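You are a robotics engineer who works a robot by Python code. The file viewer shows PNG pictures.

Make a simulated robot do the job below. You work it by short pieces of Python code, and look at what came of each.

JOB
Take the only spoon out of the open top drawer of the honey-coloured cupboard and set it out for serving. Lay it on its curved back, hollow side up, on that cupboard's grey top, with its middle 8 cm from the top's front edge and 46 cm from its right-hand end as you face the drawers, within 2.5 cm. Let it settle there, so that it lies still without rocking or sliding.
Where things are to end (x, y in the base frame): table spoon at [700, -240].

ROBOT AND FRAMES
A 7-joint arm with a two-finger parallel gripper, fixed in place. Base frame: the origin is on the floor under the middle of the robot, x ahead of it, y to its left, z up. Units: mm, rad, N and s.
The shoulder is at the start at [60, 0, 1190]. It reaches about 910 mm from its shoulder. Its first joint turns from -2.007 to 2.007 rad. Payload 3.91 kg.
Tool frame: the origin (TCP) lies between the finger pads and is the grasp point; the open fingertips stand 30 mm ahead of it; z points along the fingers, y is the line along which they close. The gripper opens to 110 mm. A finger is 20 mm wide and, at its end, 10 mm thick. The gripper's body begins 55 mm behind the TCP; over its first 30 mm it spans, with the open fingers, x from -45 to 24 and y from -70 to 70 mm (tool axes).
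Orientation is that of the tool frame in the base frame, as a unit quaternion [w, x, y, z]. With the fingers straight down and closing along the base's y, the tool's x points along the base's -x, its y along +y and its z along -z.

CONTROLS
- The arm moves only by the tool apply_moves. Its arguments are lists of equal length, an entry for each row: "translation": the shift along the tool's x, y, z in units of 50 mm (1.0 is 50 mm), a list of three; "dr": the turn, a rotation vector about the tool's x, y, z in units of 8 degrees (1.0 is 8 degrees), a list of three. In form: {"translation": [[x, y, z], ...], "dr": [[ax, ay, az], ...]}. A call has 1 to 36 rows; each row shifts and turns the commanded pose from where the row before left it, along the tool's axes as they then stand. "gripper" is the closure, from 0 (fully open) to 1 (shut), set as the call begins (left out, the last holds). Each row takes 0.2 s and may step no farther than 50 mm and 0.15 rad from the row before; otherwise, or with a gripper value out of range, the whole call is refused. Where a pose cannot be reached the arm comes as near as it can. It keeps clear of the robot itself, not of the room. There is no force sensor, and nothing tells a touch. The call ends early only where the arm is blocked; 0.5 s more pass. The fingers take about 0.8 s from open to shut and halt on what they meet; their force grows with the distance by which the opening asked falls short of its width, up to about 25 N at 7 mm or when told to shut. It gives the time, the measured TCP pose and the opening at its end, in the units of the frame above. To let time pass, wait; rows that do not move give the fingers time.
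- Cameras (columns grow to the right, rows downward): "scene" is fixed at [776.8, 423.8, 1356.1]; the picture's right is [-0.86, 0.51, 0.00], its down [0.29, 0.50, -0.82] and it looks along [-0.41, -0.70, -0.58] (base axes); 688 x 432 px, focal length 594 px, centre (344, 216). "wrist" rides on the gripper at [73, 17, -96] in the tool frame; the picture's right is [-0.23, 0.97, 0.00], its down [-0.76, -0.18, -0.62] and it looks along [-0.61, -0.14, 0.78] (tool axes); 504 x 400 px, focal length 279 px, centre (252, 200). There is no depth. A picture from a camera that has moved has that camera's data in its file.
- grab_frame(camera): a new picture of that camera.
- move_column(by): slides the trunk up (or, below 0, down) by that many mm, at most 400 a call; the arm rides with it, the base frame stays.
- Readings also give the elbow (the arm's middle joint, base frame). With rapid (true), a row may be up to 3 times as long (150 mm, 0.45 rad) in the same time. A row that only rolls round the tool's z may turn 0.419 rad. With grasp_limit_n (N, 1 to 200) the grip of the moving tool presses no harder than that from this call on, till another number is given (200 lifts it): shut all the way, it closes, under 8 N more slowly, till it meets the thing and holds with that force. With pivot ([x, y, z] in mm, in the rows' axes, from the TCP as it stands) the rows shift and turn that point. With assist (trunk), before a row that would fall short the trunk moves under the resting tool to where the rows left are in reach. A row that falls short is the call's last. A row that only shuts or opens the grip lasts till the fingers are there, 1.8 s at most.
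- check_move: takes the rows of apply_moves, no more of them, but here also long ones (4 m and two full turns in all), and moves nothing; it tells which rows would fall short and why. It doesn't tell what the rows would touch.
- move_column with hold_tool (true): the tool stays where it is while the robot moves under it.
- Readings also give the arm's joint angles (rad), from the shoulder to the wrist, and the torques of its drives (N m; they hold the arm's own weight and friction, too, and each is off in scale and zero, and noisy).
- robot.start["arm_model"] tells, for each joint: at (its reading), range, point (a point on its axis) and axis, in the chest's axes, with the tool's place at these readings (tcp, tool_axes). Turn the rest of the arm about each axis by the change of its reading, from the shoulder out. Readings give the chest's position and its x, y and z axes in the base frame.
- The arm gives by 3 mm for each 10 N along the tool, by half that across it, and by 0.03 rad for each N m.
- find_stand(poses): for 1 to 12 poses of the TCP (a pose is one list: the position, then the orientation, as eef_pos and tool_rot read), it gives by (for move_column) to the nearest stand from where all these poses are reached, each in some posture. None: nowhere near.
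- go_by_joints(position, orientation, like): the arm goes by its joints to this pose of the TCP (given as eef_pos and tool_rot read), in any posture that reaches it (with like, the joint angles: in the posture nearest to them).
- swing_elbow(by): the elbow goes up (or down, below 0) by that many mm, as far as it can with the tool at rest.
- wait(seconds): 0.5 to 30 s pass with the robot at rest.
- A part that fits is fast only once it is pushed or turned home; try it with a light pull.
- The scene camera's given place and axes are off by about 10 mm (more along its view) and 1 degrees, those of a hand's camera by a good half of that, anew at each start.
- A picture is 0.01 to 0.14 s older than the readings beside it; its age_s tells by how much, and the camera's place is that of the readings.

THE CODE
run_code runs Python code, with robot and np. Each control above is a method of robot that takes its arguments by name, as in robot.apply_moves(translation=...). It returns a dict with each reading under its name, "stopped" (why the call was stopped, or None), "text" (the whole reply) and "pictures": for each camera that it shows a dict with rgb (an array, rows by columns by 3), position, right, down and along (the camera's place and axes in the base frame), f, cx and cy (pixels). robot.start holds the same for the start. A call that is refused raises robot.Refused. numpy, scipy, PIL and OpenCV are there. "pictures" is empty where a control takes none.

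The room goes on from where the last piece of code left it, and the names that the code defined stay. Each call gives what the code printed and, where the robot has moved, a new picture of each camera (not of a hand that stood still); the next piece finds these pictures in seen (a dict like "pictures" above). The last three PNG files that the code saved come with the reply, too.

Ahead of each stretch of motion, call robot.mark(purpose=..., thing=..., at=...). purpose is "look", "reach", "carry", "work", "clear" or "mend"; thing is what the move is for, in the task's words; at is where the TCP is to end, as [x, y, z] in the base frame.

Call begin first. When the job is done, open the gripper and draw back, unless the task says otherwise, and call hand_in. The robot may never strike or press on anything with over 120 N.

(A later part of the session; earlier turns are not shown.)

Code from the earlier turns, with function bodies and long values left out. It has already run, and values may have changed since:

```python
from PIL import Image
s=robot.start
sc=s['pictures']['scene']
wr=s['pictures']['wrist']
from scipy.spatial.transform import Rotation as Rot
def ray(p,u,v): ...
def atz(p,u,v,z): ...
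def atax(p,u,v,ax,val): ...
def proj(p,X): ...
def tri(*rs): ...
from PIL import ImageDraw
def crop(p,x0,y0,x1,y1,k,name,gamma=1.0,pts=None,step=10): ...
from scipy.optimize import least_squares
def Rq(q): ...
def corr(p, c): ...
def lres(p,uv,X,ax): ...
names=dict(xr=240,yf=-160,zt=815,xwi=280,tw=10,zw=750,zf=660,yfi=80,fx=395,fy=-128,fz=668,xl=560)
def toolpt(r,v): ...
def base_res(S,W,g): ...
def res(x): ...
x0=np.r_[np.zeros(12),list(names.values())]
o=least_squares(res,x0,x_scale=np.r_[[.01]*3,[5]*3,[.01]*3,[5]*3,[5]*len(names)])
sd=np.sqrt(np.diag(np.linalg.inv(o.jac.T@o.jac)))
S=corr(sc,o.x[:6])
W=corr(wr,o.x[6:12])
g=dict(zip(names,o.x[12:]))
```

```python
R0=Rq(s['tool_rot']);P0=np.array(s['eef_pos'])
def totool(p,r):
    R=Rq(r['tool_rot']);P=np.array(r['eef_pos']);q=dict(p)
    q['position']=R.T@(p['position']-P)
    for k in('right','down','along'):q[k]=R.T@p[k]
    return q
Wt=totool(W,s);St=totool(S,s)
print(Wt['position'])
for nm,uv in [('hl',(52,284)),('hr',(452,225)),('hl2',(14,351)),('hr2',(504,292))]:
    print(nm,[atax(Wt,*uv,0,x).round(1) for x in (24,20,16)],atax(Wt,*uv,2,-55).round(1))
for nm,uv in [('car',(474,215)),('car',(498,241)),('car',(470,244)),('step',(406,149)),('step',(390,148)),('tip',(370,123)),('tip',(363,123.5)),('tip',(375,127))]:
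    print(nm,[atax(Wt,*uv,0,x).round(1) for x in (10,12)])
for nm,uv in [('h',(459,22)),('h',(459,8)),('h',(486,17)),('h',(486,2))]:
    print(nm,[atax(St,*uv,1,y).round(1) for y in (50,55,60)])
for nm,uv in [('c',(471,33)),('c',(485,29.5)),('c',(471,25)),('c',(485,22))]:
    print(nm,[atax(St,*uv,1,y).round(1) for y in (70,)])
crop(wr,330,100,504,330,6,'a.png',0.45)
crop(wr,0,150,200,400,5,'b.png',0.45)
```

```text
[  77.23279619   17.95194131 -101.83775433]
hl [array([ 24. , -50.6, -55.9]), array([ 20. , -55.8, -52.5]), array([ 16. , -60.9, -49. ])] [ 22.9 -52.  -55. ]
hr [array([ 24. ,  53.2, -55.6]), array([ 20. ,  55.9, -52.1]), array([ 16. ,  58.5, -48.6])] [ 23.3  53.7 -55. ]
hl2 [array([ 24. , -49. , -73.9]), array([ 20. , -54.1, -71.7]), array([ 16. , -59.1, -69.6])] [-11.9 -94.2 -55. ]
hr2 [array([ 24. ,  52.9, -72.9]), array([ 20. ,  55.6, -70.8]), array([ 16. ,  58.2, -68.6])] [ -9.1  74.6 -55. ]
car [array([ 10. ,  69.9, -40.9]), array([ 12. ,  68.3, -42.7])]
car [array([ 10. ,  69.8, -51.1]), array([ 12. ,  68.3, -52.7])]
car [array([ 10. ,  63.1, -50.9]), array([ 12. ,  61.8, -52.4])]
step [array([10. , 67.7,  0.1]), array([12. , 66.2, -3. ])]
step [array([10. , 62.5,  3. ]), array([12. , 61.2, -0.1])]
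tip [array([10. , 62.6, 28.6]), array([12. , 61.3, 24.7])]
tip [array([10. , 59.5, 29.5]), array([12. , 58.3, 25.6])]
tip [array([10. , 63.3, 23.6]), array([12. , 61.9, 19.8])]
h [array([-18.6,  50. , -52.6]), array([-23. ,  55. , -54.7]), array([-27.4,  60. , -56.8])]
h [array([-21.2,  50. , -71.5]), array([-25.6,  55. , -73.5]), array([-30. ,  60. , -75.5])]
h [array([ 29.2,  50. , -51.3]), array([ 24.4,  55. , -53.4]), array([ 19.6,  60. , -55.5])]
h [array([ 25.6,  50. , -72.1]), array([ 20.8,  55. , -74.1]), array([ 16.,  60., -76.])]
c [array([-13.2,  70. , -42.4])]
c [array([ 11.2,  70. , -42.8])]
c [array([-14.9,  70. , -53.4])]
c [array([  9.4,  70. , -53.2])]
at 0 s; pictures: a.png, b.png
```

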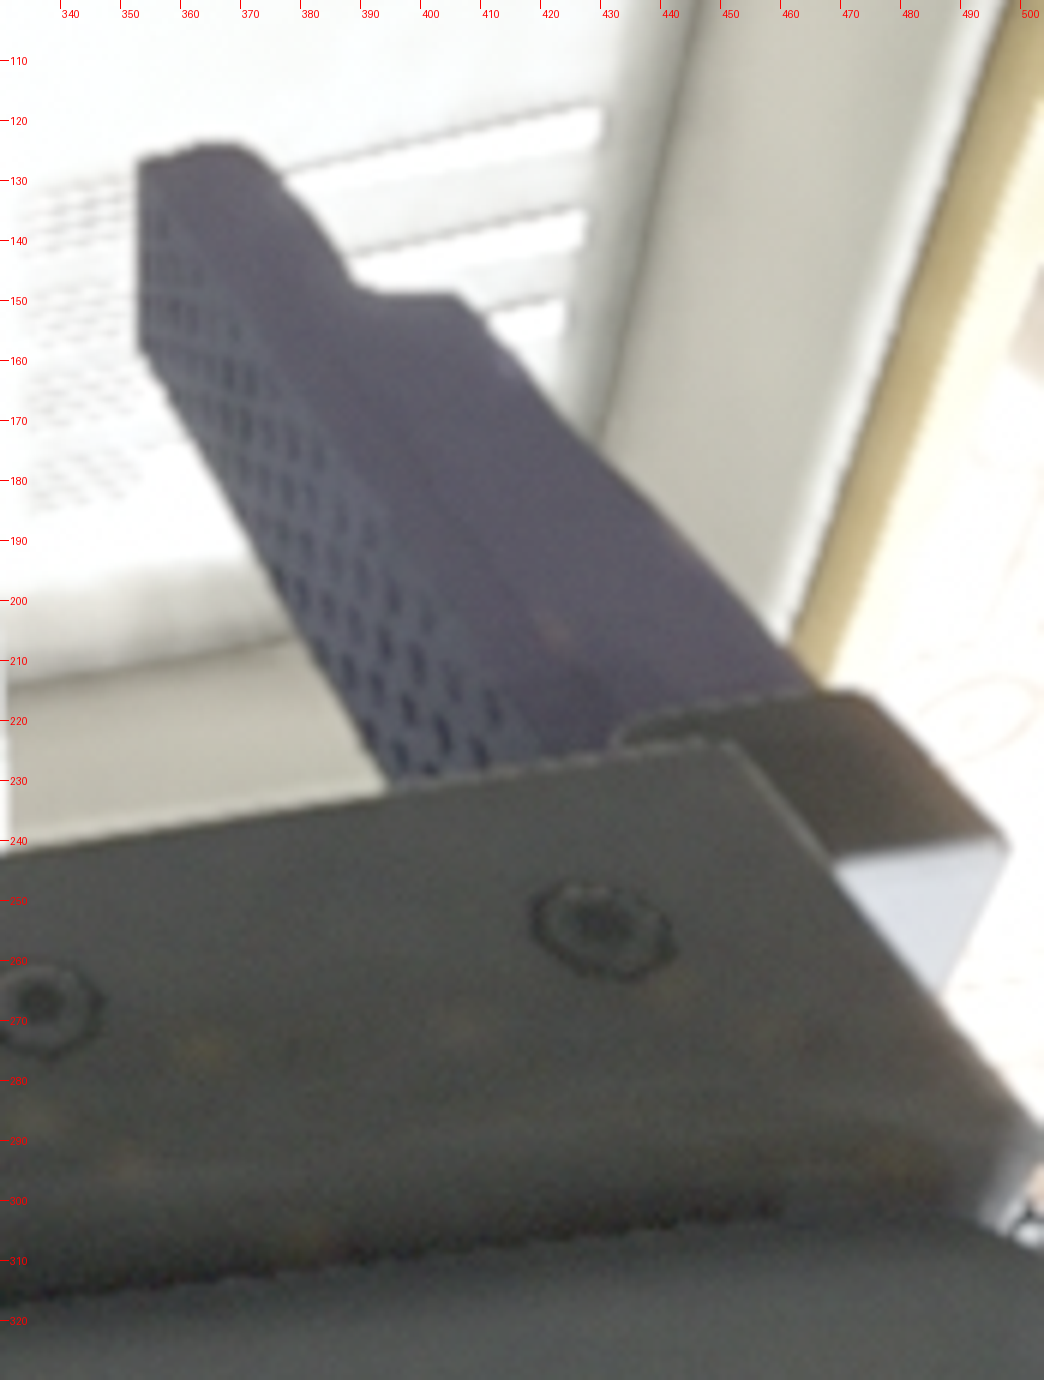

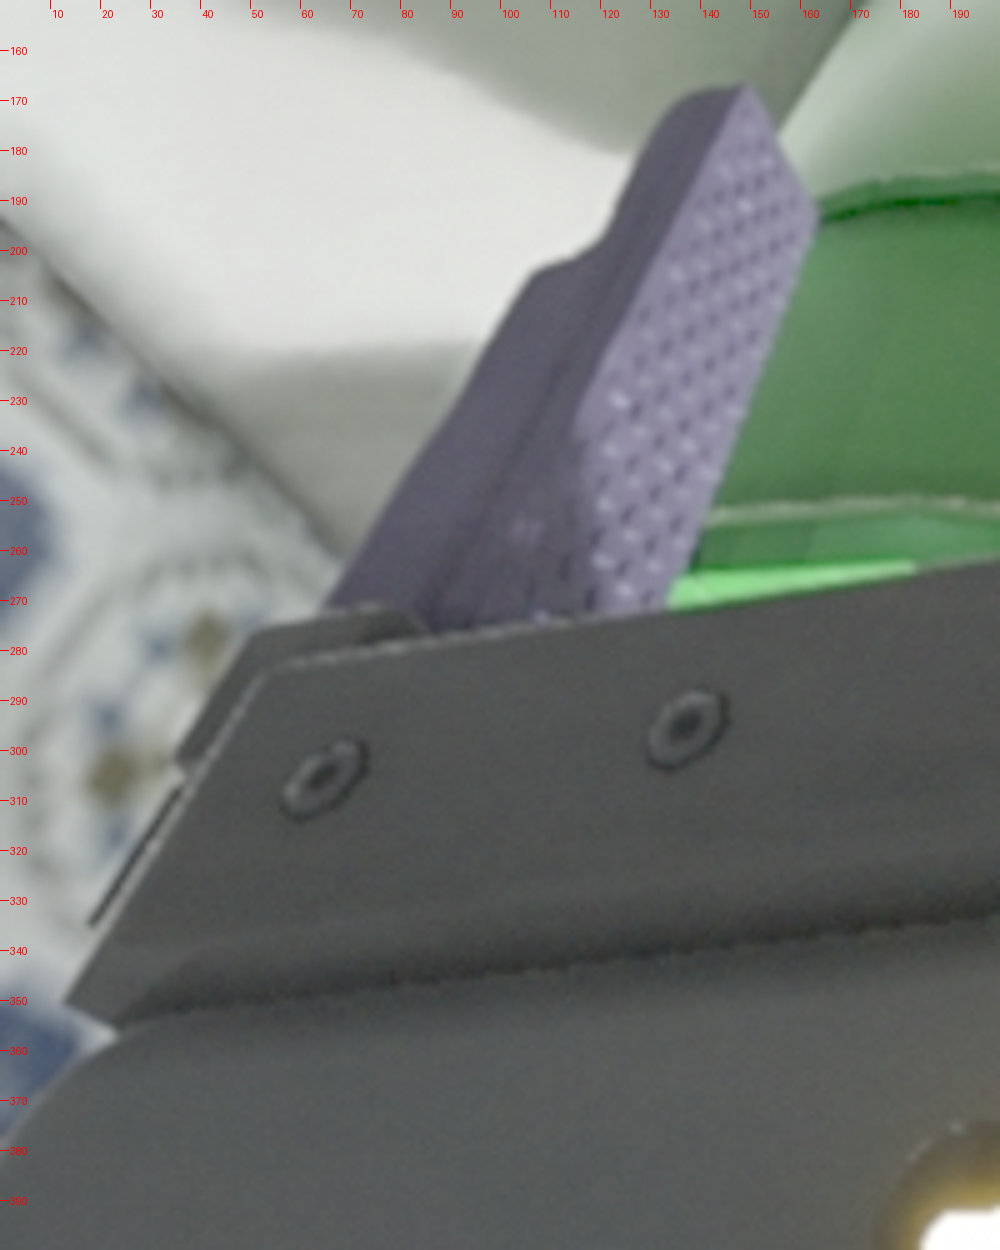

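```python
from scipy.spatial.transform import Slerp
def qR(R):
    q=Rot.from_matrix(R).as_quat();return [q[3],q[0],q[1],q[2]]
Rdown=np.diag([-1.,1,-1])
def Ryaw(deg): return Rot.from_euler('z',deg,degrees=True).as_matrix()@Rdown
Rg=Ryaw(-90);print(Rg.round(2))
def rows(P0,R0,poses):
    T=[];D=[];P=np.array(P0,float);R=R0
    for p,r in poses:
        T.append(list(R.T@(np.array(p)-P)/50));D.append(list(Rot.from_matrix(R.T@r).as_rotvec()/np.radians(8)))
        P=np.array(p,float);R=r
    return dict(translation=T,dr=D)
def ease(n,a=0.25):
    t=(np.arange(n)+.5)/n; v=np.minimum(1,np.minimum(t,1-t)/a+0.15); c=np.cumsum(v);return c/c[-1]
def line(P0,R0,P1,R1,n,a=0.25):
    sl=Slerp([0,1],Rot.from_matrix([R0,R1]))
    return [(np.array(P0)+(np.array(P1)-np.array(P0))*u,sl(min(u,1)).as_matrix()) for u in ease(n,a)]
# pot rim
for z in (980,1000,1020):
    pts=np.array([atz(S,*uv,z) for uv in [(264,57),(402,50),(335,29),(333,81),(290,76),(380,72),(295,35),(380,35)]])
    A=np.c_[2*pts[:,:2],np.ones(len(pts))];c=np.linalg.lstsq(A,(pts[:,:2]**2).sum(1),rcond=None)[0];print(z,c[:2].round(),np.sqrt(c[2]+c[0]**2+c[1]**2).round())
pts=np.array([atz(S,*uv,g['zt']) for uv in [(295,192),(310,203),(335,207),(360,203),(378,190)]])
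A=np.c_[2*pts[:,:2],np.ones(len(pts))];c=np.linalg.lstsq(A,(pts[:,:2]**2).sum(1),rcond=None)[0];print('base',c[:2].round(),np.sqrt(c[2]+c[0]**2+c[1]**2).round())
print(robot.find_stand(poses=[[340,-70,670]+qR(Rg),[340,-70,880]+qR(Rg),[700,-240,828]+qR(Rdown),[700,-240,900]+qR(Rdown)])['text'])
for z in (828,880): print(robot.find_stand(poses=[[700,-240,z]+qR(Rdown)])['text'])
ps=[([340,-30,870],Rg),([340,-70,670],Rg),([340,-70,880],Rg),([560,-130,880],Ryaw(-30)),([700,-240,860],Rdown),([700,-240,828],Rdown)]
print(robot.check_move(**rows(P0,R0,ps))['text'])
```

```text
[[-0.  1.  0.]
 [ 1.  0.  0.]
 [ 0.  0. -1.]]
980 [ 297. -434.] 118.0
1000 [ 323. -387.] 111.0
1020 [ 349. -341.] 105.0
base [ 355. -328.] 75.0
by: None
by: None
by: None
would fall short: row 1, 2 (row 1: joint 4 at its end (1 is at the shoulder); short by 259.0 mm and 1.379 rad; another posture of the arm reaches the last pose; with assist the robot looks for a place from which the rows are in reach)
at 0 s; pictures: scene, wrist
```

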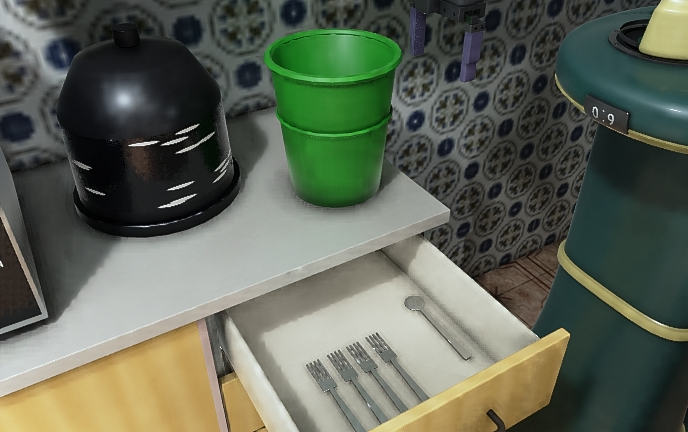

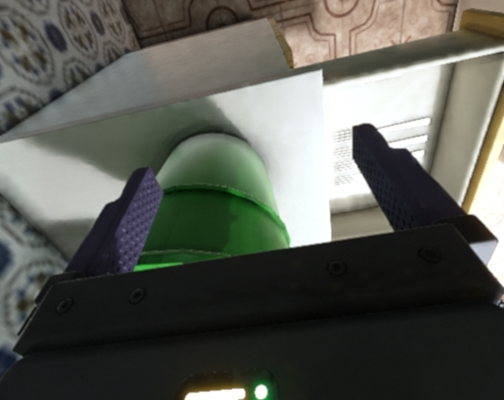

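```python
am=s['arm_model'];Q0=np.array(am['at']);RG=np.array(am['range']);PT=np.array(am['point']);AX=np.array(am['axis']);AX/=np.linalg.norm(AX,axis=1)[:,None]
TA=np.array(am['tool_axes']).T;TC=np.array(am['tcp'])
def fk(q,chest=np.array([0.4,-0.4,1189.6])):
    R=np.eye(3);t=np.zeros(3);pts=[]
    for i in range(7):
        pts.append(R@PT[i]+t+chest)
        Ri=Rot.from_rotvec(AX[i]*(q[i]-Q0[i])).as_matrix()
        t=t+R@(PT[i]-Ri@PT[i]);R=R@Ri
    return R@TC+t+chest,R@TA,np.array(pts)
for q4 in (0.035,0.2,0.3,0.5,1,2,2.4,2.524,2.565):
    q=Q0.copy();q[3]=q4;p,R,pts=fk(q);print(q4,np.linalg.norm(pts[5]-pts[1]).round(),np.linalg.norm(pts[6]-pts[1]).round())
print(fk(np.array([0,0,0,0,0,0,0.]))[2].round(),fk(np.zeros(7))[0].round(),fk(np.zeros(7))[1].round(2))
def ik(P,R,q0,cz=1189.6,w=1e-3):
    ch=np.array([0.4,-0.4,cz])
    def f(q):
        p,r,_=fk(q,ch);return np.r_[p-P,300*Rot.from_matrix(r.T@R).as_rotvec(),w*300*(q-q0)]
    o=least_squares(f,np.clip(q0,RG[:,0]+.011,RG[:,1]-.011),bounds=(RG[:,0]+.01,RG[:,1]-.01))
    return o.x,np.linalg.norm(o.fun[:6])
for cz in (1190,1100,1040,980):
    q,e=ik(np.array([700,-240,828]),Rdown,np.array([.4,1.2,0,.6,0,1.2,0]),cz);print(cz,q.round(2),round(e,1))
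```

```text
0.035 701.0 768.0
0.2 704.0 769.0
0.3 703.0 767.0
0.5 697.0 758.0
1 651.0 702.0
2 446.0 464.0
2.4 331.0 333.0
2.524 294.0 290.0
2.565 281.0 275.0
[[  60.   -0. 1090.]
 [  60.   -0. 1190.]
 [  60.   -0. 1306.]
 [  98.   -0. 1578.]
 [  60.   -0. 1678.]
 [  60.   -0. 1890.]
 [  60.   -0. 1960.]] [  60.   -0. 2095.] [[ 1. -0. -0.]
 [ 0.  1. -0.]
 [ 0.  0.  1.]]
1190 [ 0.37  1.62  0.04  0.41 -0.05  1.12 -0.35] 0.0
1100 [ 0.38  1.37  0.06  0.67 -0.07  1.1  -0.33] 0.0
1040 [ 0.38  1.27  0.07  0.71 -0.07  1.17 -0.33] 0.0
980 [ 0.38  1.19  0.06  0.68 -0.06  1.27 -0.33] 0.0
at 0 s; pictures: none, as the robot has not moved
```

```python
for P,R in [([700,-240,828],Rdown),([680,-240,828],Rdown),([660,-240,828],Rdown),([600,-240,828],Rdown),([700,-240,828],Rg),([700,-240,828],Ryaw(-30)),([340,-70,670],Rg),([340,-70,870],Rg),([220,-240,1036],Rdown)]:
    r=robot.find_stand(poses=[[float(v) for v in P+qR(R)]]);print(P,np.round(qR(R),2),{k:v for k,v in r.items() if k!='pictures'})
for ps in ([([300,-190,950],Ryaw(-30)),([345,-100,880],Ryaw(-70)),([340,-30,850],Rg),([340,-70,670],Rg)],
           [([300,-190,950],Ryaw(-30)),([345,-100,880],Ryaw(-70)),([340,-30,850],Rg),([340,-70,670],Rg),([340,-70,860],Rg),([560,-130,870],Ryaw(-30)),([700,-240,860],Rdown),([700,-240,828],Rdown)]):
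    print(robot.check_move(**rows(P0,R0,ps))['text'])
```

```text
[700, -240, 828] [0. 0. 1. 0.] {'stopped': None, 'text': 'by: None', 'by': None}
[680, -240, 828] [0. 0. 1. 0.] {'stopped': None, 'text': 'by: -100.0', 'by': -100.0}
[660, -240, 828] [0. 0. 1. 0.] {'stopped': None, 'text': 'by: -100.0', 'by': -100.0}
[600, -240, 828] [0. 0. 1. 0.] {'stopped': None, 'text': 'by: -100.0', 'by': -100.0}
[700, -240, 828] [0.   0.71 0.71 0.  ] {'stopped': None, 'text': 'by: None', 'by': None}
[700, -240, 828] [0.   0.26 0.97 0.  ] {'stopped': None, 'text': 'by: None', 'by': None}
[340, -70, 670] [0.   0.71 0.71 0.  ] {'stopped': None, 'text': 'by: 0.0', 'by': 0.0}
[340, -70, 870] [0.   0.71 0.71 0.  ] {'stopped': None, 'text': 'by: 0.0', 'by': 0.0}
[220, -240, 1036] [0. 0. 1. 0.] {'stopped': None, 'text': 'by: 0.0', 'by': 0.0}
every row is in reach
every row is in reach
at 0 s; pictures: scene, wrist
```

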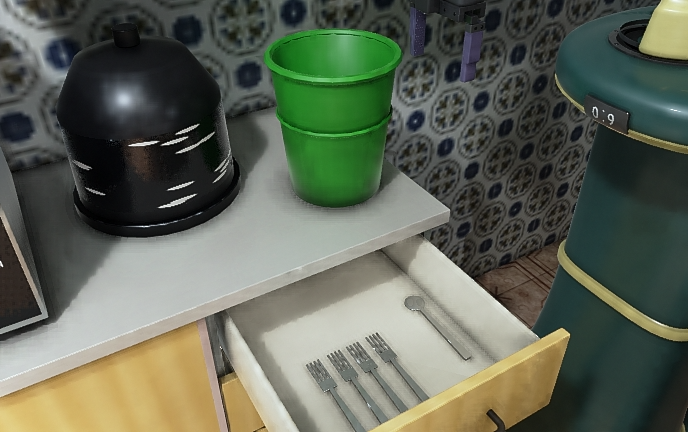

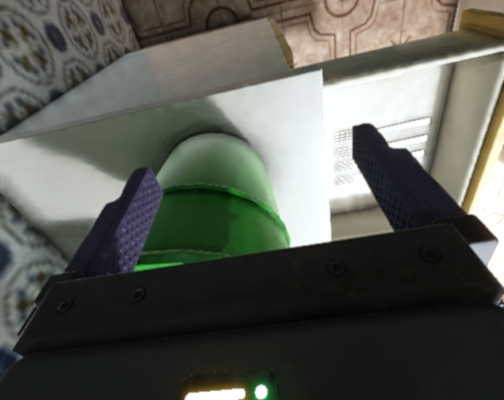

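```python
from scipy.interpolate import CubicSpline
def spline(pts,yaws,n,a=0.25):
    pts=np.array(pts,float);d=np.r_[0,np.cumsum(np.linalg.norm(np.diff(pts,axis=0),axis=1))];d/=d[-1]
    cs=CubicSpline(d,pts,bc_type='natural');us=ease(n,a)
    if len(yaws)==2: ys=yaws[0]+(yaws[1]-yaws[0])*us
    else: ys=np.interp(us,d,yaws)
    return [(cs(u),Ryaw(y)) for u,y in zip(us,ys)]
def box(x,y,z,n=5): return np.array([[a,b,c] for a in np.linspace(*x,n) for b in np.linspace(*y,n) for c in np.linspace(*z,n)])
def hand(w): return np.vstack([box((-10,10),(w/2,w/2+15),(-55,30)),box((-10,10),(-w/2-15,-w/2),(-55,30)),box((-45,24),(-55,55),(-85,-55)),box((-50,50),(-55,55),(-200,-85)),box((50,100),(-15,50),(-125,-75))])
def cyl(X,c,r,zt):
    dr=np.linalg.norm(X[:,:2]-c,axis=1)-r;dz=X[:,2]-zt
    return np.min(np.where((dr>0)&(dz>0),np.hypot(dr,dz),np.maximum(dr,dz)))
path=spline([P0,[272,-207,1050],[318,-145,1028],[339,-72,935],[340,-30,850]],[0,-90],15)
for p,R in path:
    X=hand(100)@R.T+p
    print(p.round(),round(cyl(X,[352,-334],106,1028)),round(np.linalg.norm(p+[0,0,205]-[60,0,1190])))
rw=rows(P0,R0,path);print(np.linalg.norm(rw['translation'],axis=1).max(),np.linalg.norm(rw['dr'],axis=1).max())
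print(robot.check_move(**rw)['text'])
```

```text
[ 227. -237. 1038.] 16 295
[ 241. -229. 1043.] 9 298
[ 260. -216. 1048.] 3 302
[ 282. -197. 1050.] 3 304
[ 300. -175. 1044.] 15 303
[ 315. -151. 1032.] 33 300
[ 325. -130. 1015.] 52 297
[ 332. -110.  995.] 55 294
[336. -93. 971.] 70 292
[338. -78. 945.] 85 292
[340. -64. 919.] 104 294
[340. -51. 893.] 124 299
[340. -40. 872.] 137 305
[340. -33. 857.] 145 310
[340. -30. 850.] 148 312
0.6004483907686539 0.9146341463414651
every row is in reach
at 0 s; pictures: scene, wrist
```

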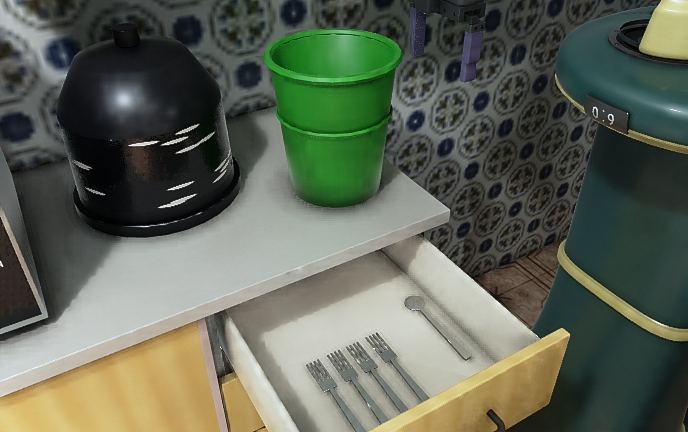

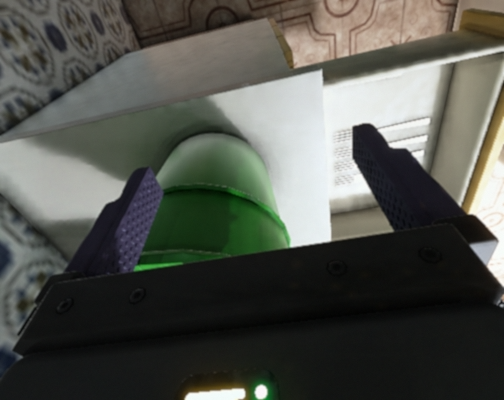

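```python
path=spline([P0,[250,-202,1075],[303,-135,1065],[337,-68,950],[340,-30,850]],[0,-90],15)
for i,(p,R) in enumerate(path):
    X=hand(110 if i<2 else 72)@R.T+p
    print(p.round(),round(cyl(X,[352,-334],106,1028)),round(np.linalg.norm(p+[0,0,205]-[60,0,1190])))
rw=rows(P0,R0,path);print(np.linalg.norm(rw['translation'],axis=1).max(),np.linalg.norm(rw['dr'],axis=1).max())
print(robot.check_move(**rw)['text'])
```

```text
[ 224. -236. 1043.] 18 293
[ 232. -225. 1055.] 18 292
[ 245. -209. 1071.] 28 292
[ 263. -185. 1080.] 38 291
[ 284. -160. 1077.] 47 290
[ 303. -135. 1065.] 61 289
[ 317. -115. 1045.] 79 288
[ 327.  -98. 1020.] 79 286
[333. -84. 990.] 82 285
[336. -72. 959.] 93 287
[338. -60. 929.] 108 290
[339. -49. 899.] 126 296
[340. -39. 874.] 138 303
[340. -33. 858.] 145 309
[340. -30. 850.] 148 312
0.6696389208027369 0.9146341463414651
every row is in reach
at 0 s; pictures: scene, wrist
```

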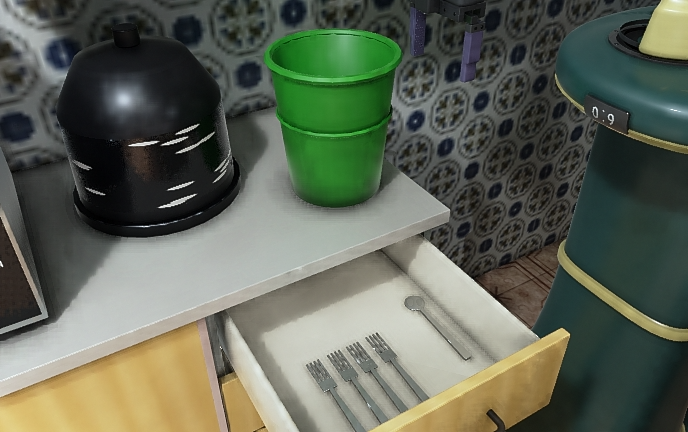

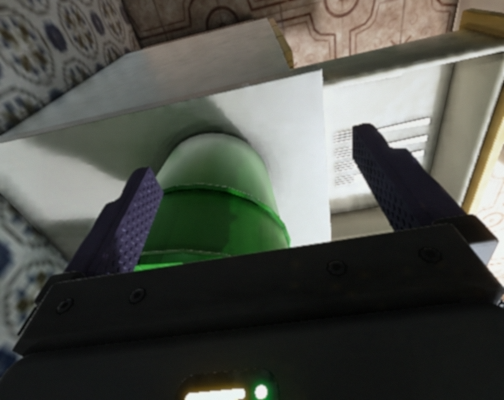

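```python
path=spline([P0,[251,-202,1075],[306,-135,1065],[343,-68,950],[340,-30,850]],[0,-90],15)
rw=rows(P0,R0,path)
ck=robot.check_move(**rw)['text'];print(ck)
if ck.startswith('every'):
    robot.mark(purpose='reach',thing='spoon',at=[340,-30,850])
    r1=robot.apply_moves(**rw,gripper=0.36);print(r1['text'])
    w1=r1['pictures']['wrist'];s1=r1['pictures']['scene']
    Image.fromarray(w1['rgb']).resize((504*3,400*3),Image.BICUBIC).save('a.png')
```

```text
every row is in reach
time: 3.5
eef_pos: [339.6, -30.5, 849.1]
tool_rot: [-0.002, 0.709, 0.705, -0.002]
gripper_width: 70.2
joint angles: [0.105, 1.023, -0.003, 2.463, -0.003, -0.342, 1.471]
joint torques: [0.29, -16.3, 0.61, 0.05, -0.1, -0.12, -0.06]
elbow: [410.0, -36.1, 1360.8]
joints allow a turn about the tool's z of: [3.142, -6.109]
trunk travel left (down, up): [-775.0, 215.0]
chest position: [0.6, -0.2, 1190.0]
chest axes: [[1.0, -0.0004, -0.0003], [0.0004, 1.0, -0.0002], [0.0003, 0.0002, 1.0]]
Traceback (most recent call last):
  File "code12", line 8, in <module>
    w1=r1['pictures']['wrist'];s1=r1['pictures']['scene']
       ~~~~~~~~~~~~~~^^^^^^^^^
KeyError: 'wrist'
at 3 s; pictures: scene, wrist
```

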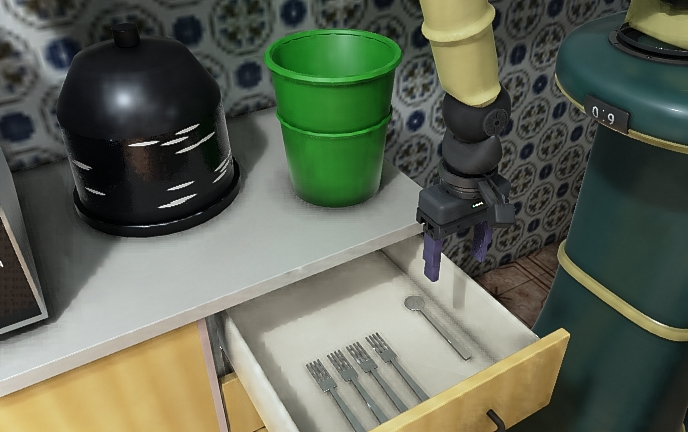

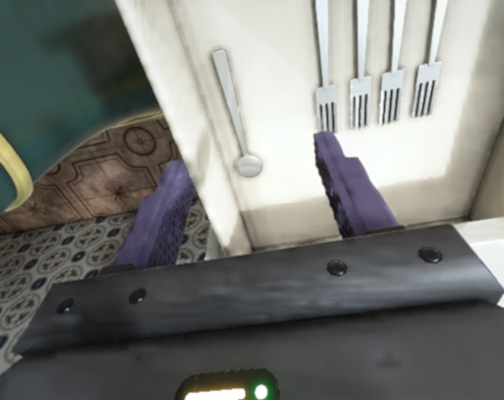

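```python
w1=seen['wrist'];s1=seen['scene']
print({k:v for k,v in w1.items() if k!='rgb'})
print(totool(w1,r1)['position'],totool(wr,s)['position'],totool(w1,r1)['along'],totool(wr,s)['along'])
crop(w1,190,35,290,195,8,'a.png',1.6)
crop(w1,100,0,504,270,3,'b.png',1.3,step=20)
crop(s1,400,130,540,300,7,'c.png',0.7)
```

```text
{'position': array([356.8,  42.1, 945. ]), 'right': array([ 0.9726, -0.2325, -0.0018]), 'down': array([-0.1804, -0.7595,  0.625 ]), 'along': array([-0.1468, -0.6076, -0.7806]), 'f': 278.8, 'cx': 252.0, 'cy': 200.0, 'age_s': 0.039}
[ 72.69461426  16.2461408  -95.99461426] [ 72.6  14.5 -95.7] [-0.60840832 -0.1389414   0.78140832] [-0.6073 -0.1425  0.7816]
at 3 s; pictures: a.png, b.png, c.png
```

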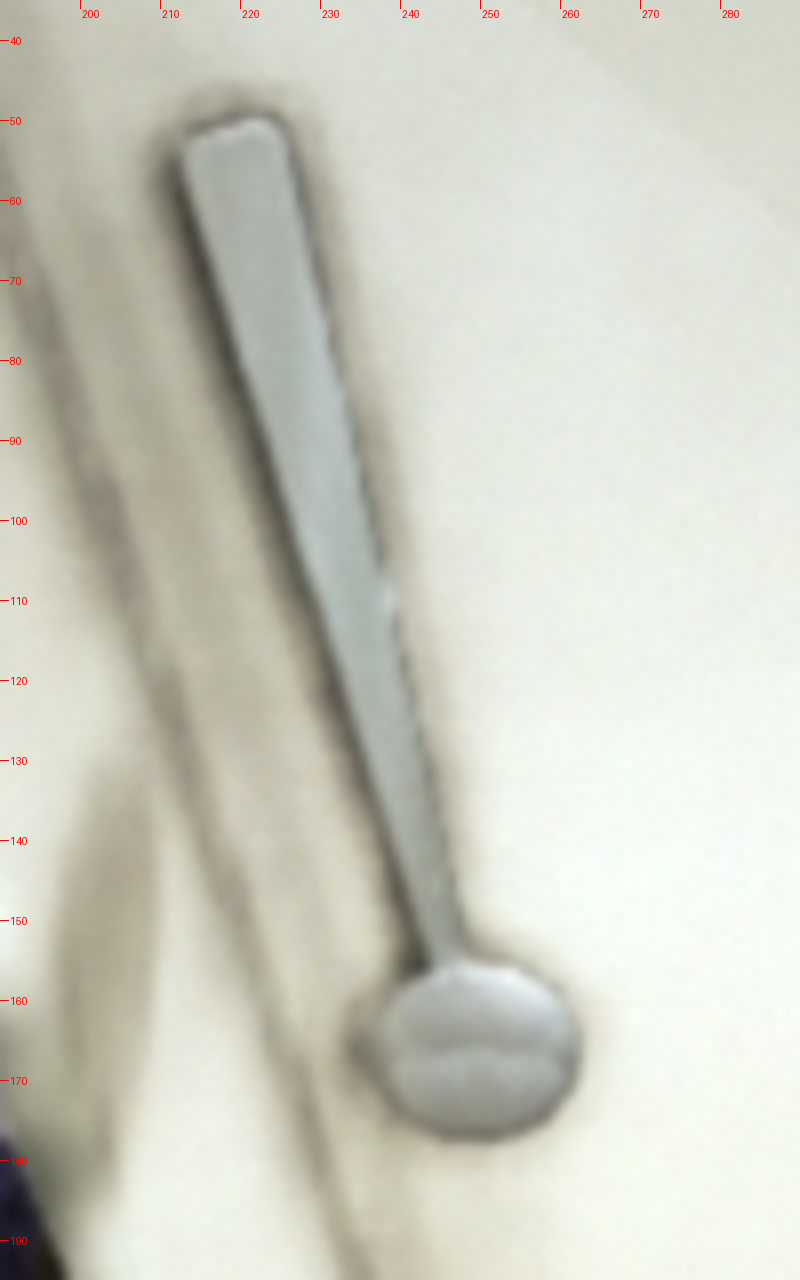

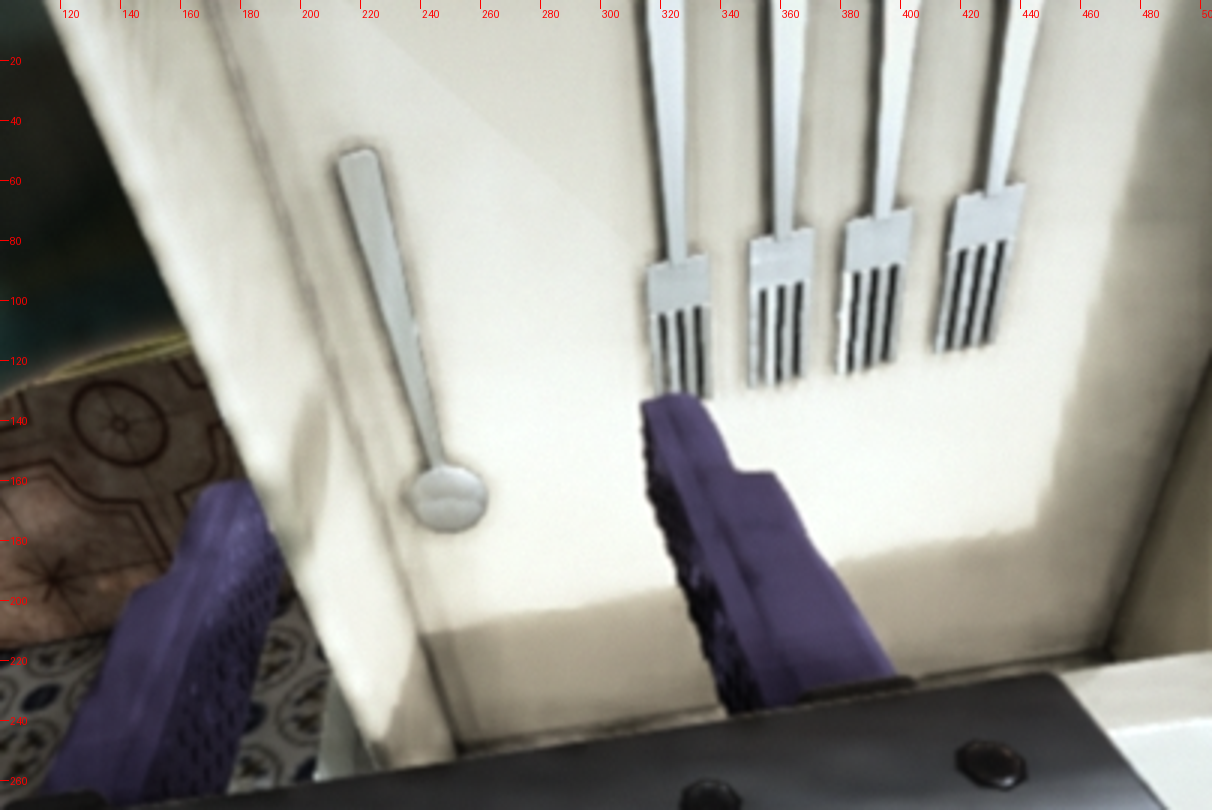

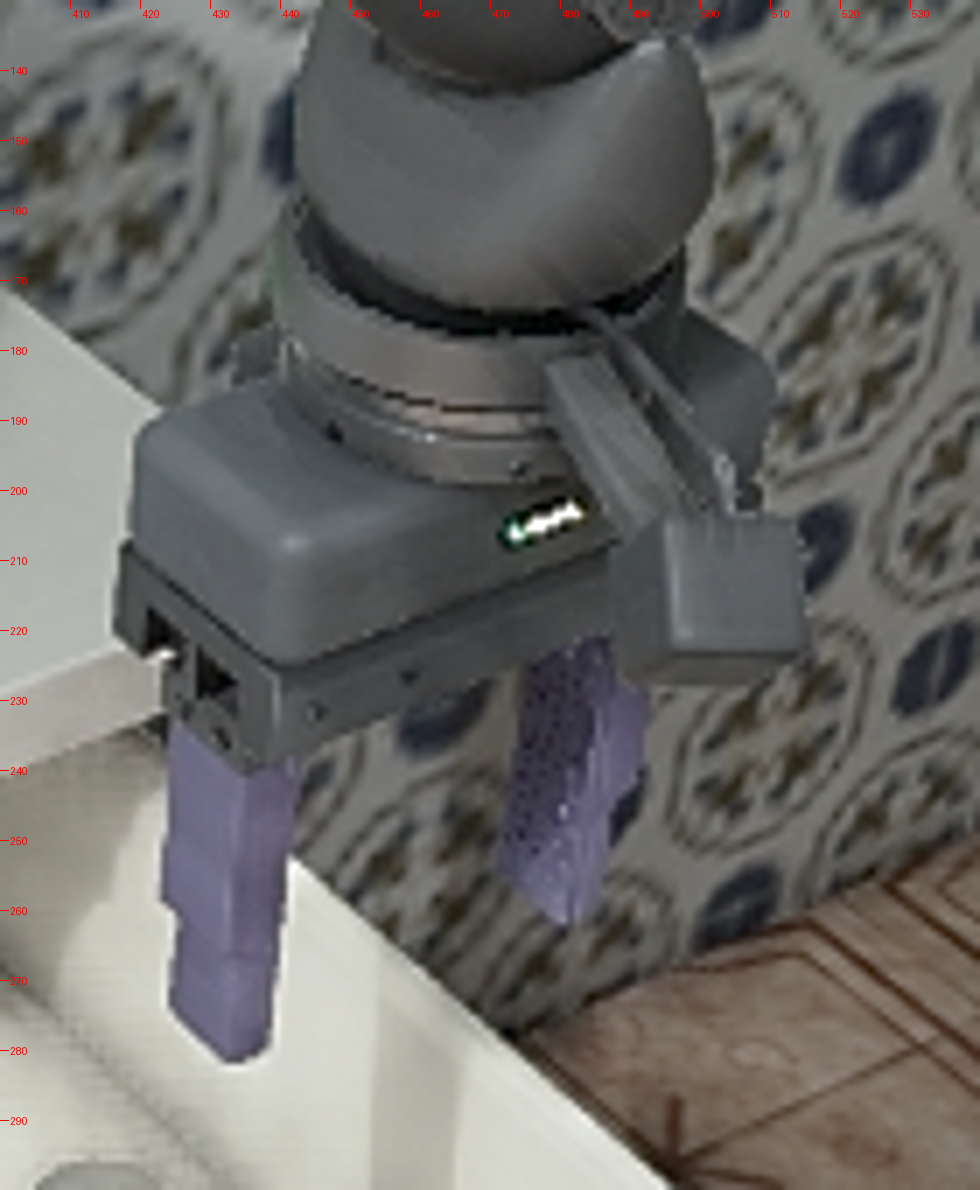

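```python
crop(w1,305,45,455,145,9,'a.png',1.6)
crop(s1,300,325,405,400,12,'b.png',1.0)
crop(w1,100,0,270,270,5,'c.png',2.0)
```

```text
at 3 s; pictures: a.png, b.png, c.png
```

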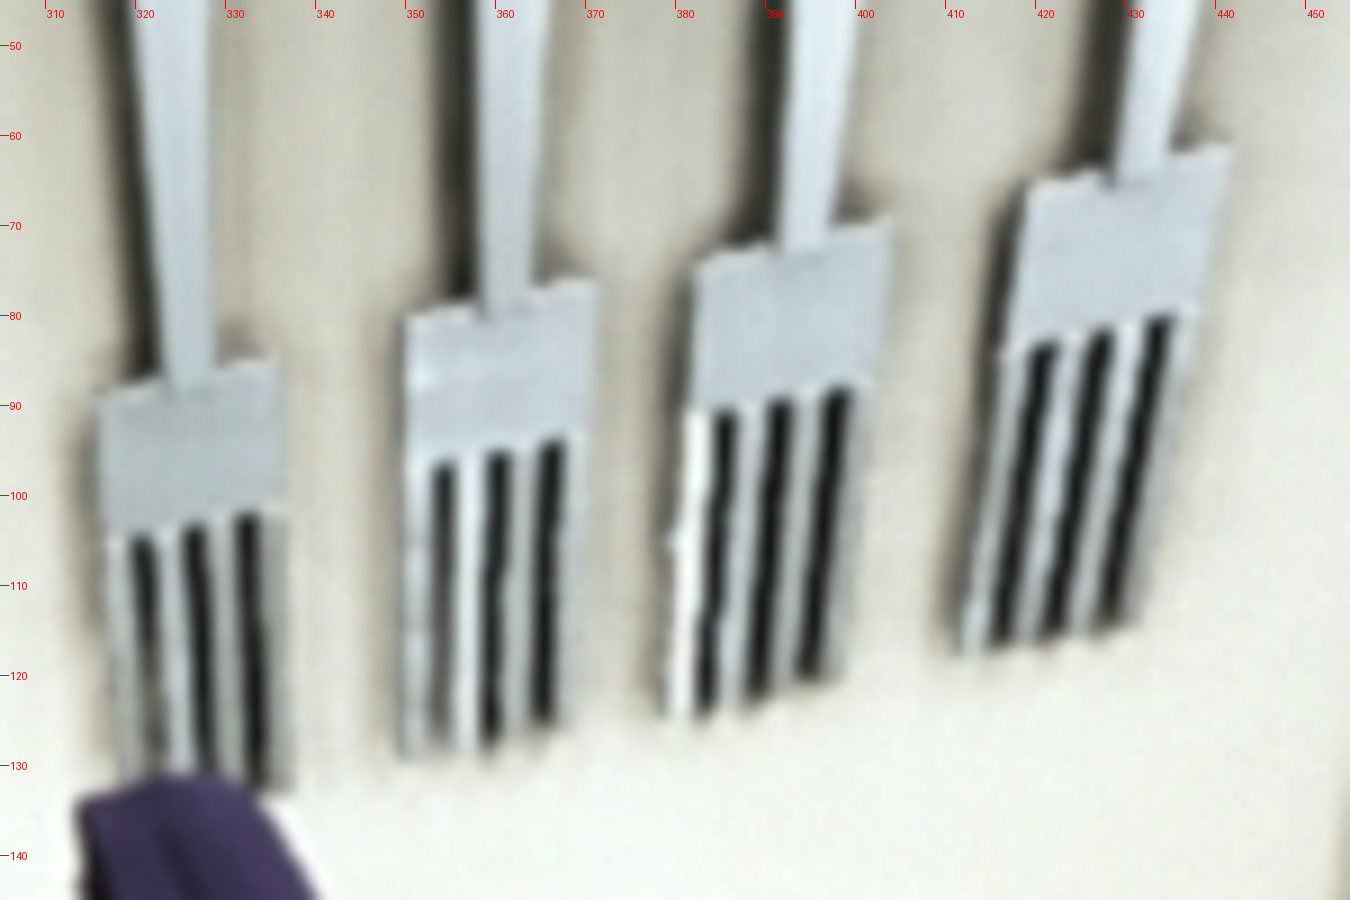

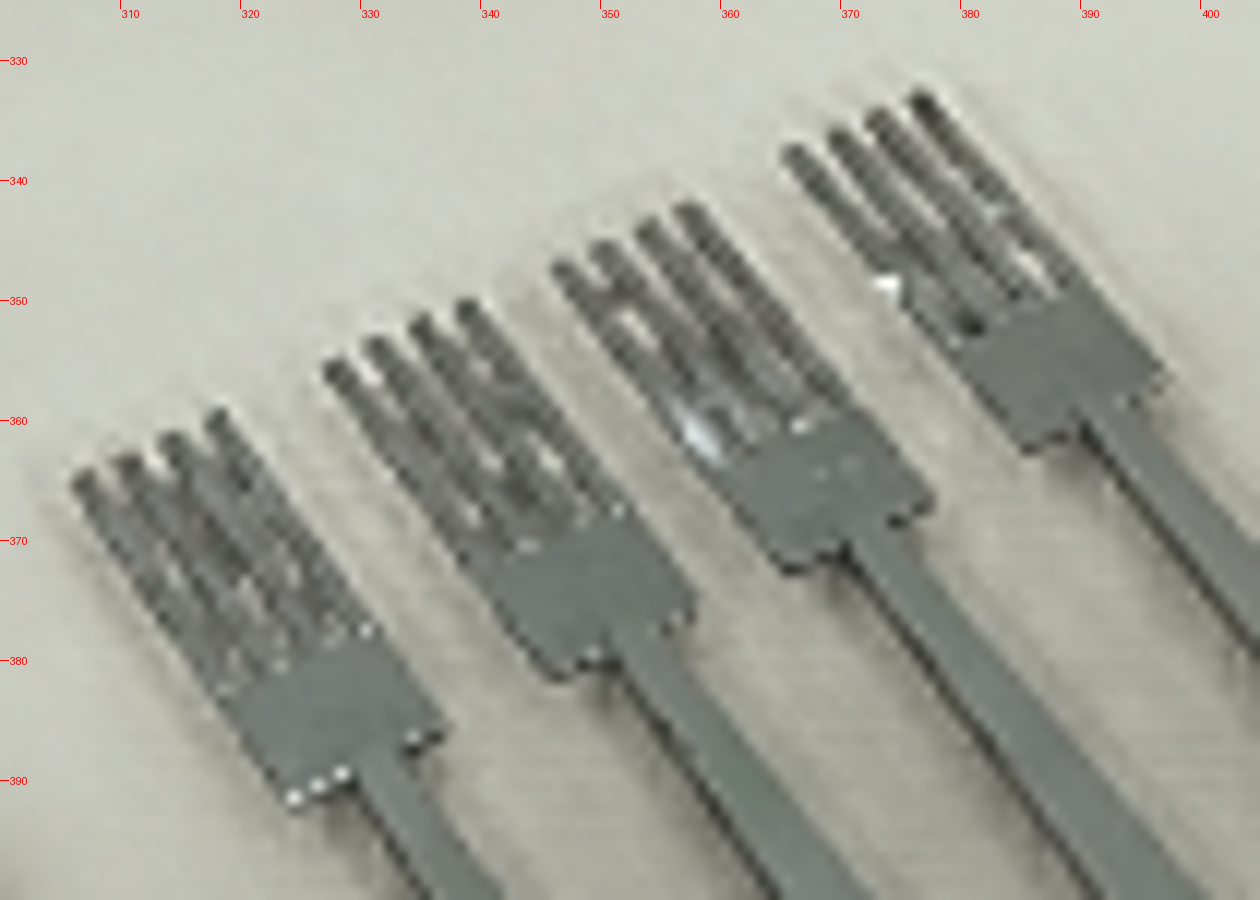

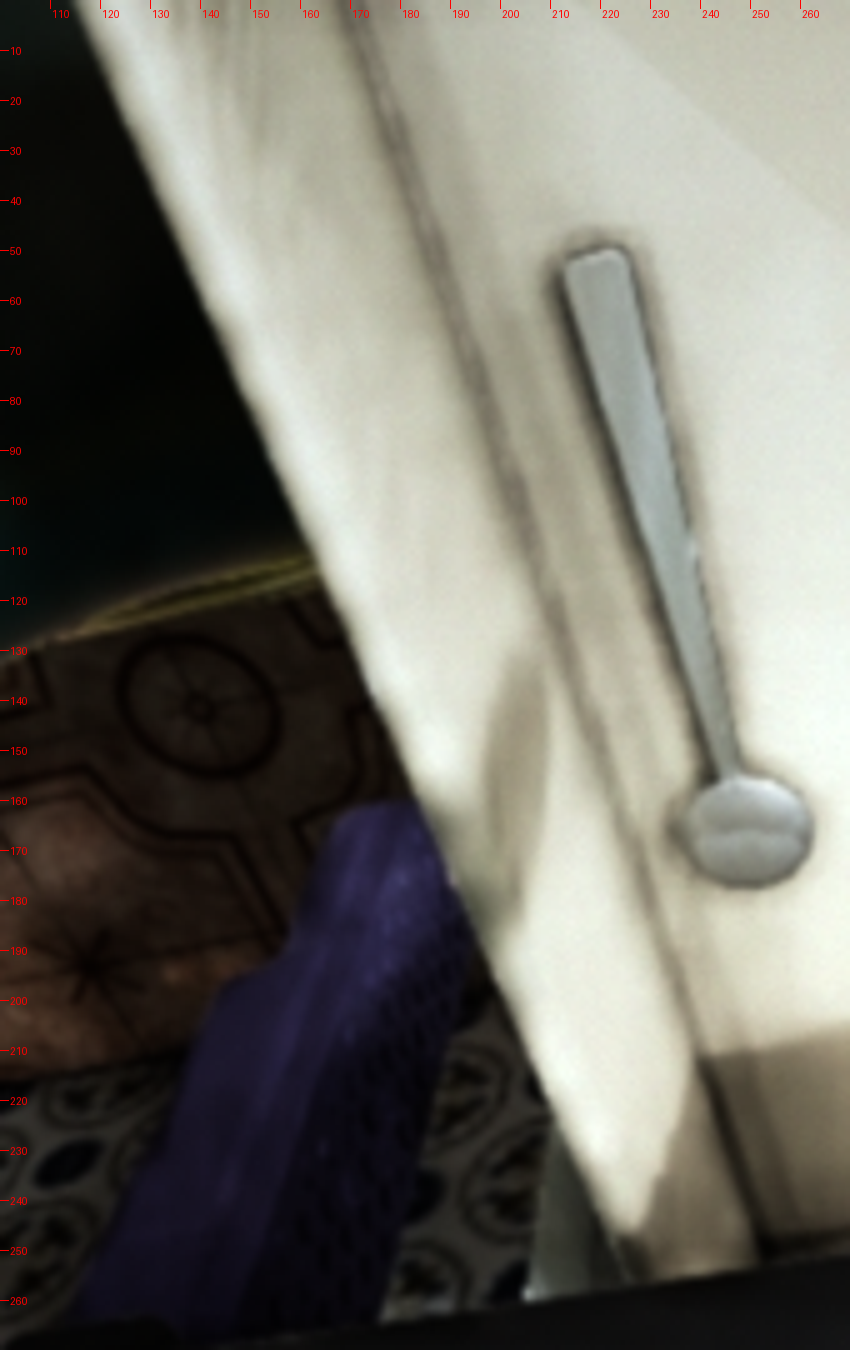

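```python
pts={ # name: {view:(u,v)}
 'f1a':dict(S=(397,356),W1=(315.7,88.7)),'f1b':dict(S=(385.6,361.8),W1=(336,84.5)),
 'f2a':dict(S=(377.8,366.4),W1=(350,80)),'f2b':dict(S=(365.7,372.1),W1=(371,75.8)),
 'f3a':dict(S=(358.3,375.6),W1=(382.3,74)),'f3b':dict(S=(346,381.2),W1=(404.3,69.3)),
 'f4a':dict(S=(337,385.5),W1=(419.3,65.3)),'f4b':dict(S=(324.3,391.5),W1=(442,60.7)),
 't2a':dict(S=(357,341.8),W1=(350.5,129.5),W=(334.5,149)),'t3a':dict(S=(338.6,349.8),W1=(380.5,125)),
 't4a':dict(S=(317.8,359),W1=(412.5,118)),'t4b':dict(S=(306.5,364),W1=(429.7,114.7),W=(335,185.5)),
 'end':dict(S=(468.6,357.6),W1=(218.5,50.7)),'bowl':dict(S=(414.6,303),W1=(250,166.5)),'neck':dict(S=(421.5,309),W1=(245.8,155.5))}
views={'S':(sc,s),'W':(wr,s),'W1':(w1,r1)}
lines=[('W1',uv,'wo') for uv in [(115,0),(163,113),(182,159),(210,220)]]+[('W1',uv,'wf') for uv in [(169,0),(202,97),(228,170),(250,245)]]+[('W1',uv,'lf') for uv in [(470,218),(503,121)]]
fing=[('S',r1,[10,-35.1,30],(480.5,262.3)),('S',r1,[-10,-35.1,30],(471,255.5)),('W1',r1,[10,35.1,30],(313.3,134.3))]
def fit():
    wv=[k for k in views if k!='S']
    def unpack(x):
        C={'S':corr(sc,x[:6])}
        for i,k in enumerate(wv): C[k]=corr(views[k][0],x[6:12]+x[12+6*i:18+6*i])
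        n=12+6*len(wv);g=dict(zip(names,x[n:n+len(names)]));X=dict(zip(pts,x[n+len(names):].reshape(-1,3)))
        return C,g,X,n
    def res(x):
        C,g,X,n=unpack(x)
        r=base_res(C['S'],C['W'],g)
        for k,ob in pts.items():
            for v,uv in ob.items(): r+=list((proj(C[v],X[k])-uv)*(1.5 if k[0]=='f' else 1))
            if k[0]=='f': r.append((X[k][2]-g['zf']-4)/2.5)
        for v,uv,t in lines:
            A,ax={'wo':([g['xwi']-g['tw'],0,g['zw']],1),'wf':([g['xwi'],0,g['zf']],1),'lf':([g['xl'],0,g['zf']],1),'ce':([0,g['yf'],g['zt']],0),'re':([g['xr'],0,g['zt']],1)}[t]
            r.append(lres(C[v],uv,A,ax)*.7)
        for v,rr,tp,uv in fing: r+=list((proj(C[v],toolpt(rr,tp))-uv)*.6)
        r+=list(x[:3]/0.012)+list(x[3:6]/[7,7,12])+list(x[6:9]/0.008)+list(x[9:12]/[4,4,7])
        r+=list((x[12:n].reshape(-1,6)/[.002,.002,.002,.6,.6,.6]).ravel())
        return np.array(r)
    X0=[tri(*[ray(views[v][0],*uv) for v,uv in ob.items()])[0] for ob in pts.values()]
    x0=np.r_[np.zeros(12+6*len(wv)),list(names.values()),np.ravel(X0)]
    o=least_squares(res,x0,x_scale='jac',loss='soft_l1',f_scale=1.5)
    sd=np.sqrt(np.diag(np.linalg.inv(o.jac.T@o.jac)))
    C,g,X,n=unpack(o.x)
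    print(np.round(o.x[:12],3).tolist());print({k:(round(float(v),1),round(float(e),1)) for k,v,e in zip(names,o.x[n:],sd[n:])})
    for k in X: print(k,X[k].round(1))
    print('rms',np.sqrt(np.mean(o.fun**2)).round(2),'max',np.abs(o.fun).max().round(1),np.argmax(np.abs(o.fun)))
    return C,g,X,o
C,g,X,o=fit()
```

```text
[-0.017, -0.003, 0.005, -2.648, 2.436, 5.122, -0.004, 0.014, -0.008, 0.414, -0.557, -8.492]
{'xr': (240.7, 1.1), 'yf': (-161.0, 1.2), 'zt': (796.8, 1.7), 'xwi': (282.1, 1.5), 'tw': (5.9, 1.4), 'zw': (746.4, 2.2), 'zf': (640.8, 3.1), 'yfi': (82.0, 2.8), 'fx': (404.4, 2.0), 'fy': (-117.2, 2.3), 'fz': (643.7, 3.7), 'xl': (618.9, 2.0)}
f1a [405.1 -60.  645.4]
f1b [426.3 -60.2 645.3]
f2a [440.9 -58.9 645. ]
f2b [462.2 -59.4 645.1]
f3a [474.2 -60.6 643.8]
f3b [495.5 -60.5 644.7]
f4a [510.3 -60.2 644.4]
f4b [531.6 -60.3 645. ]
t2a [ 441.6 -117.   643.1]
t3a [ 475.2 -117.3  645.3]
t4a [ 511.  -117.6  644.5]
t4b [ 530.2 -118.4  643.8]
end [314.6  -1.9 646.5]
bowl [ 315.  -139.   645.6]
neck [ 313.4 -122.1  645.5]
rms 0.45 max 1.9 17
at 3 s; pictures: none, as the robot has not moved
```

```python
def cur(r): return np.array(r['eef_pos'],float),Rq(r['tool_rot'])
Pc=np.array([340,-30,850.])
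path=spline([Pc,[340,-62,790],[340,-78,720]],[-90,-90],6,a=.3)
rw=rows(Pc,Rg,path)
ck=robot.check_move(**rw)['text'];print(ck)
if ck.startswith('every'):
    robot.mark(purpose='reach',thing='spoon',at=[340,-78,720])
    r2=robot.apply_moves(**rw);print(r2['text'])
```

```text
every row is in reach
time: 5.2
eef_pos: [339.9, -79.1, 719.6]
tool_rot: [-0.002, 0.708, 0.706, -0.002]
gripper_width: 70.2
joint angles: [0.239, 1.393, -0.031, 2.189, -0.07, -0.438, 1.391]
joint torques: [-0.32, -18.08, 0.09, 0.75, 0.04, -0.15, 0.03]
elbow: [437.5, -96.1, 1223.2]
joints allow a turn about the tool's z of: [3.316, -4.014]
trunk travel left (down, up): [-775.0, 215.0]
chest position: [0.6, -0.3, 1190.0]
chest axes: [[1.0, 0.0, -0.0002], [0.0, 1.0, -0.0001], [0.0002, 0.0001, 1.0]]
at 5 s; pictures: scene, wrist
```

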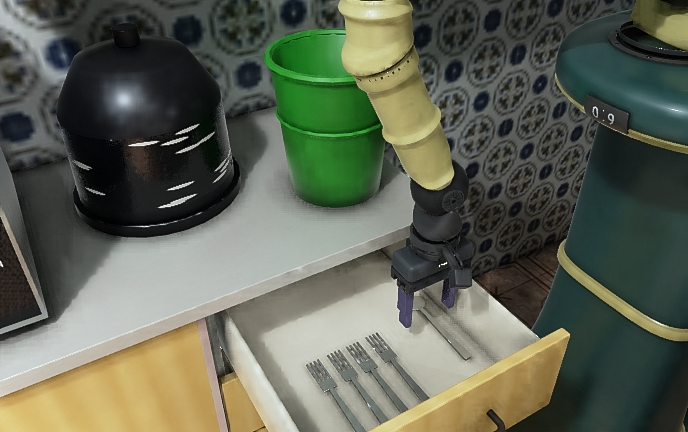

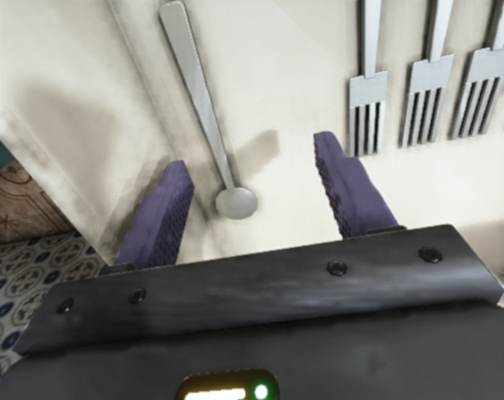

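```python
w2=seen['wrist'];s2=seen['scene']
crop(w2,140,0,290,235,5,'a.png',1.5)
crop(w2,335,35,504,170,8,'b.png',1.5)
crop(w2,200,170,275,235,14,'c.png',1.8)
```

```text
at 5 s; pictures: a.png, b.png, c.png
```

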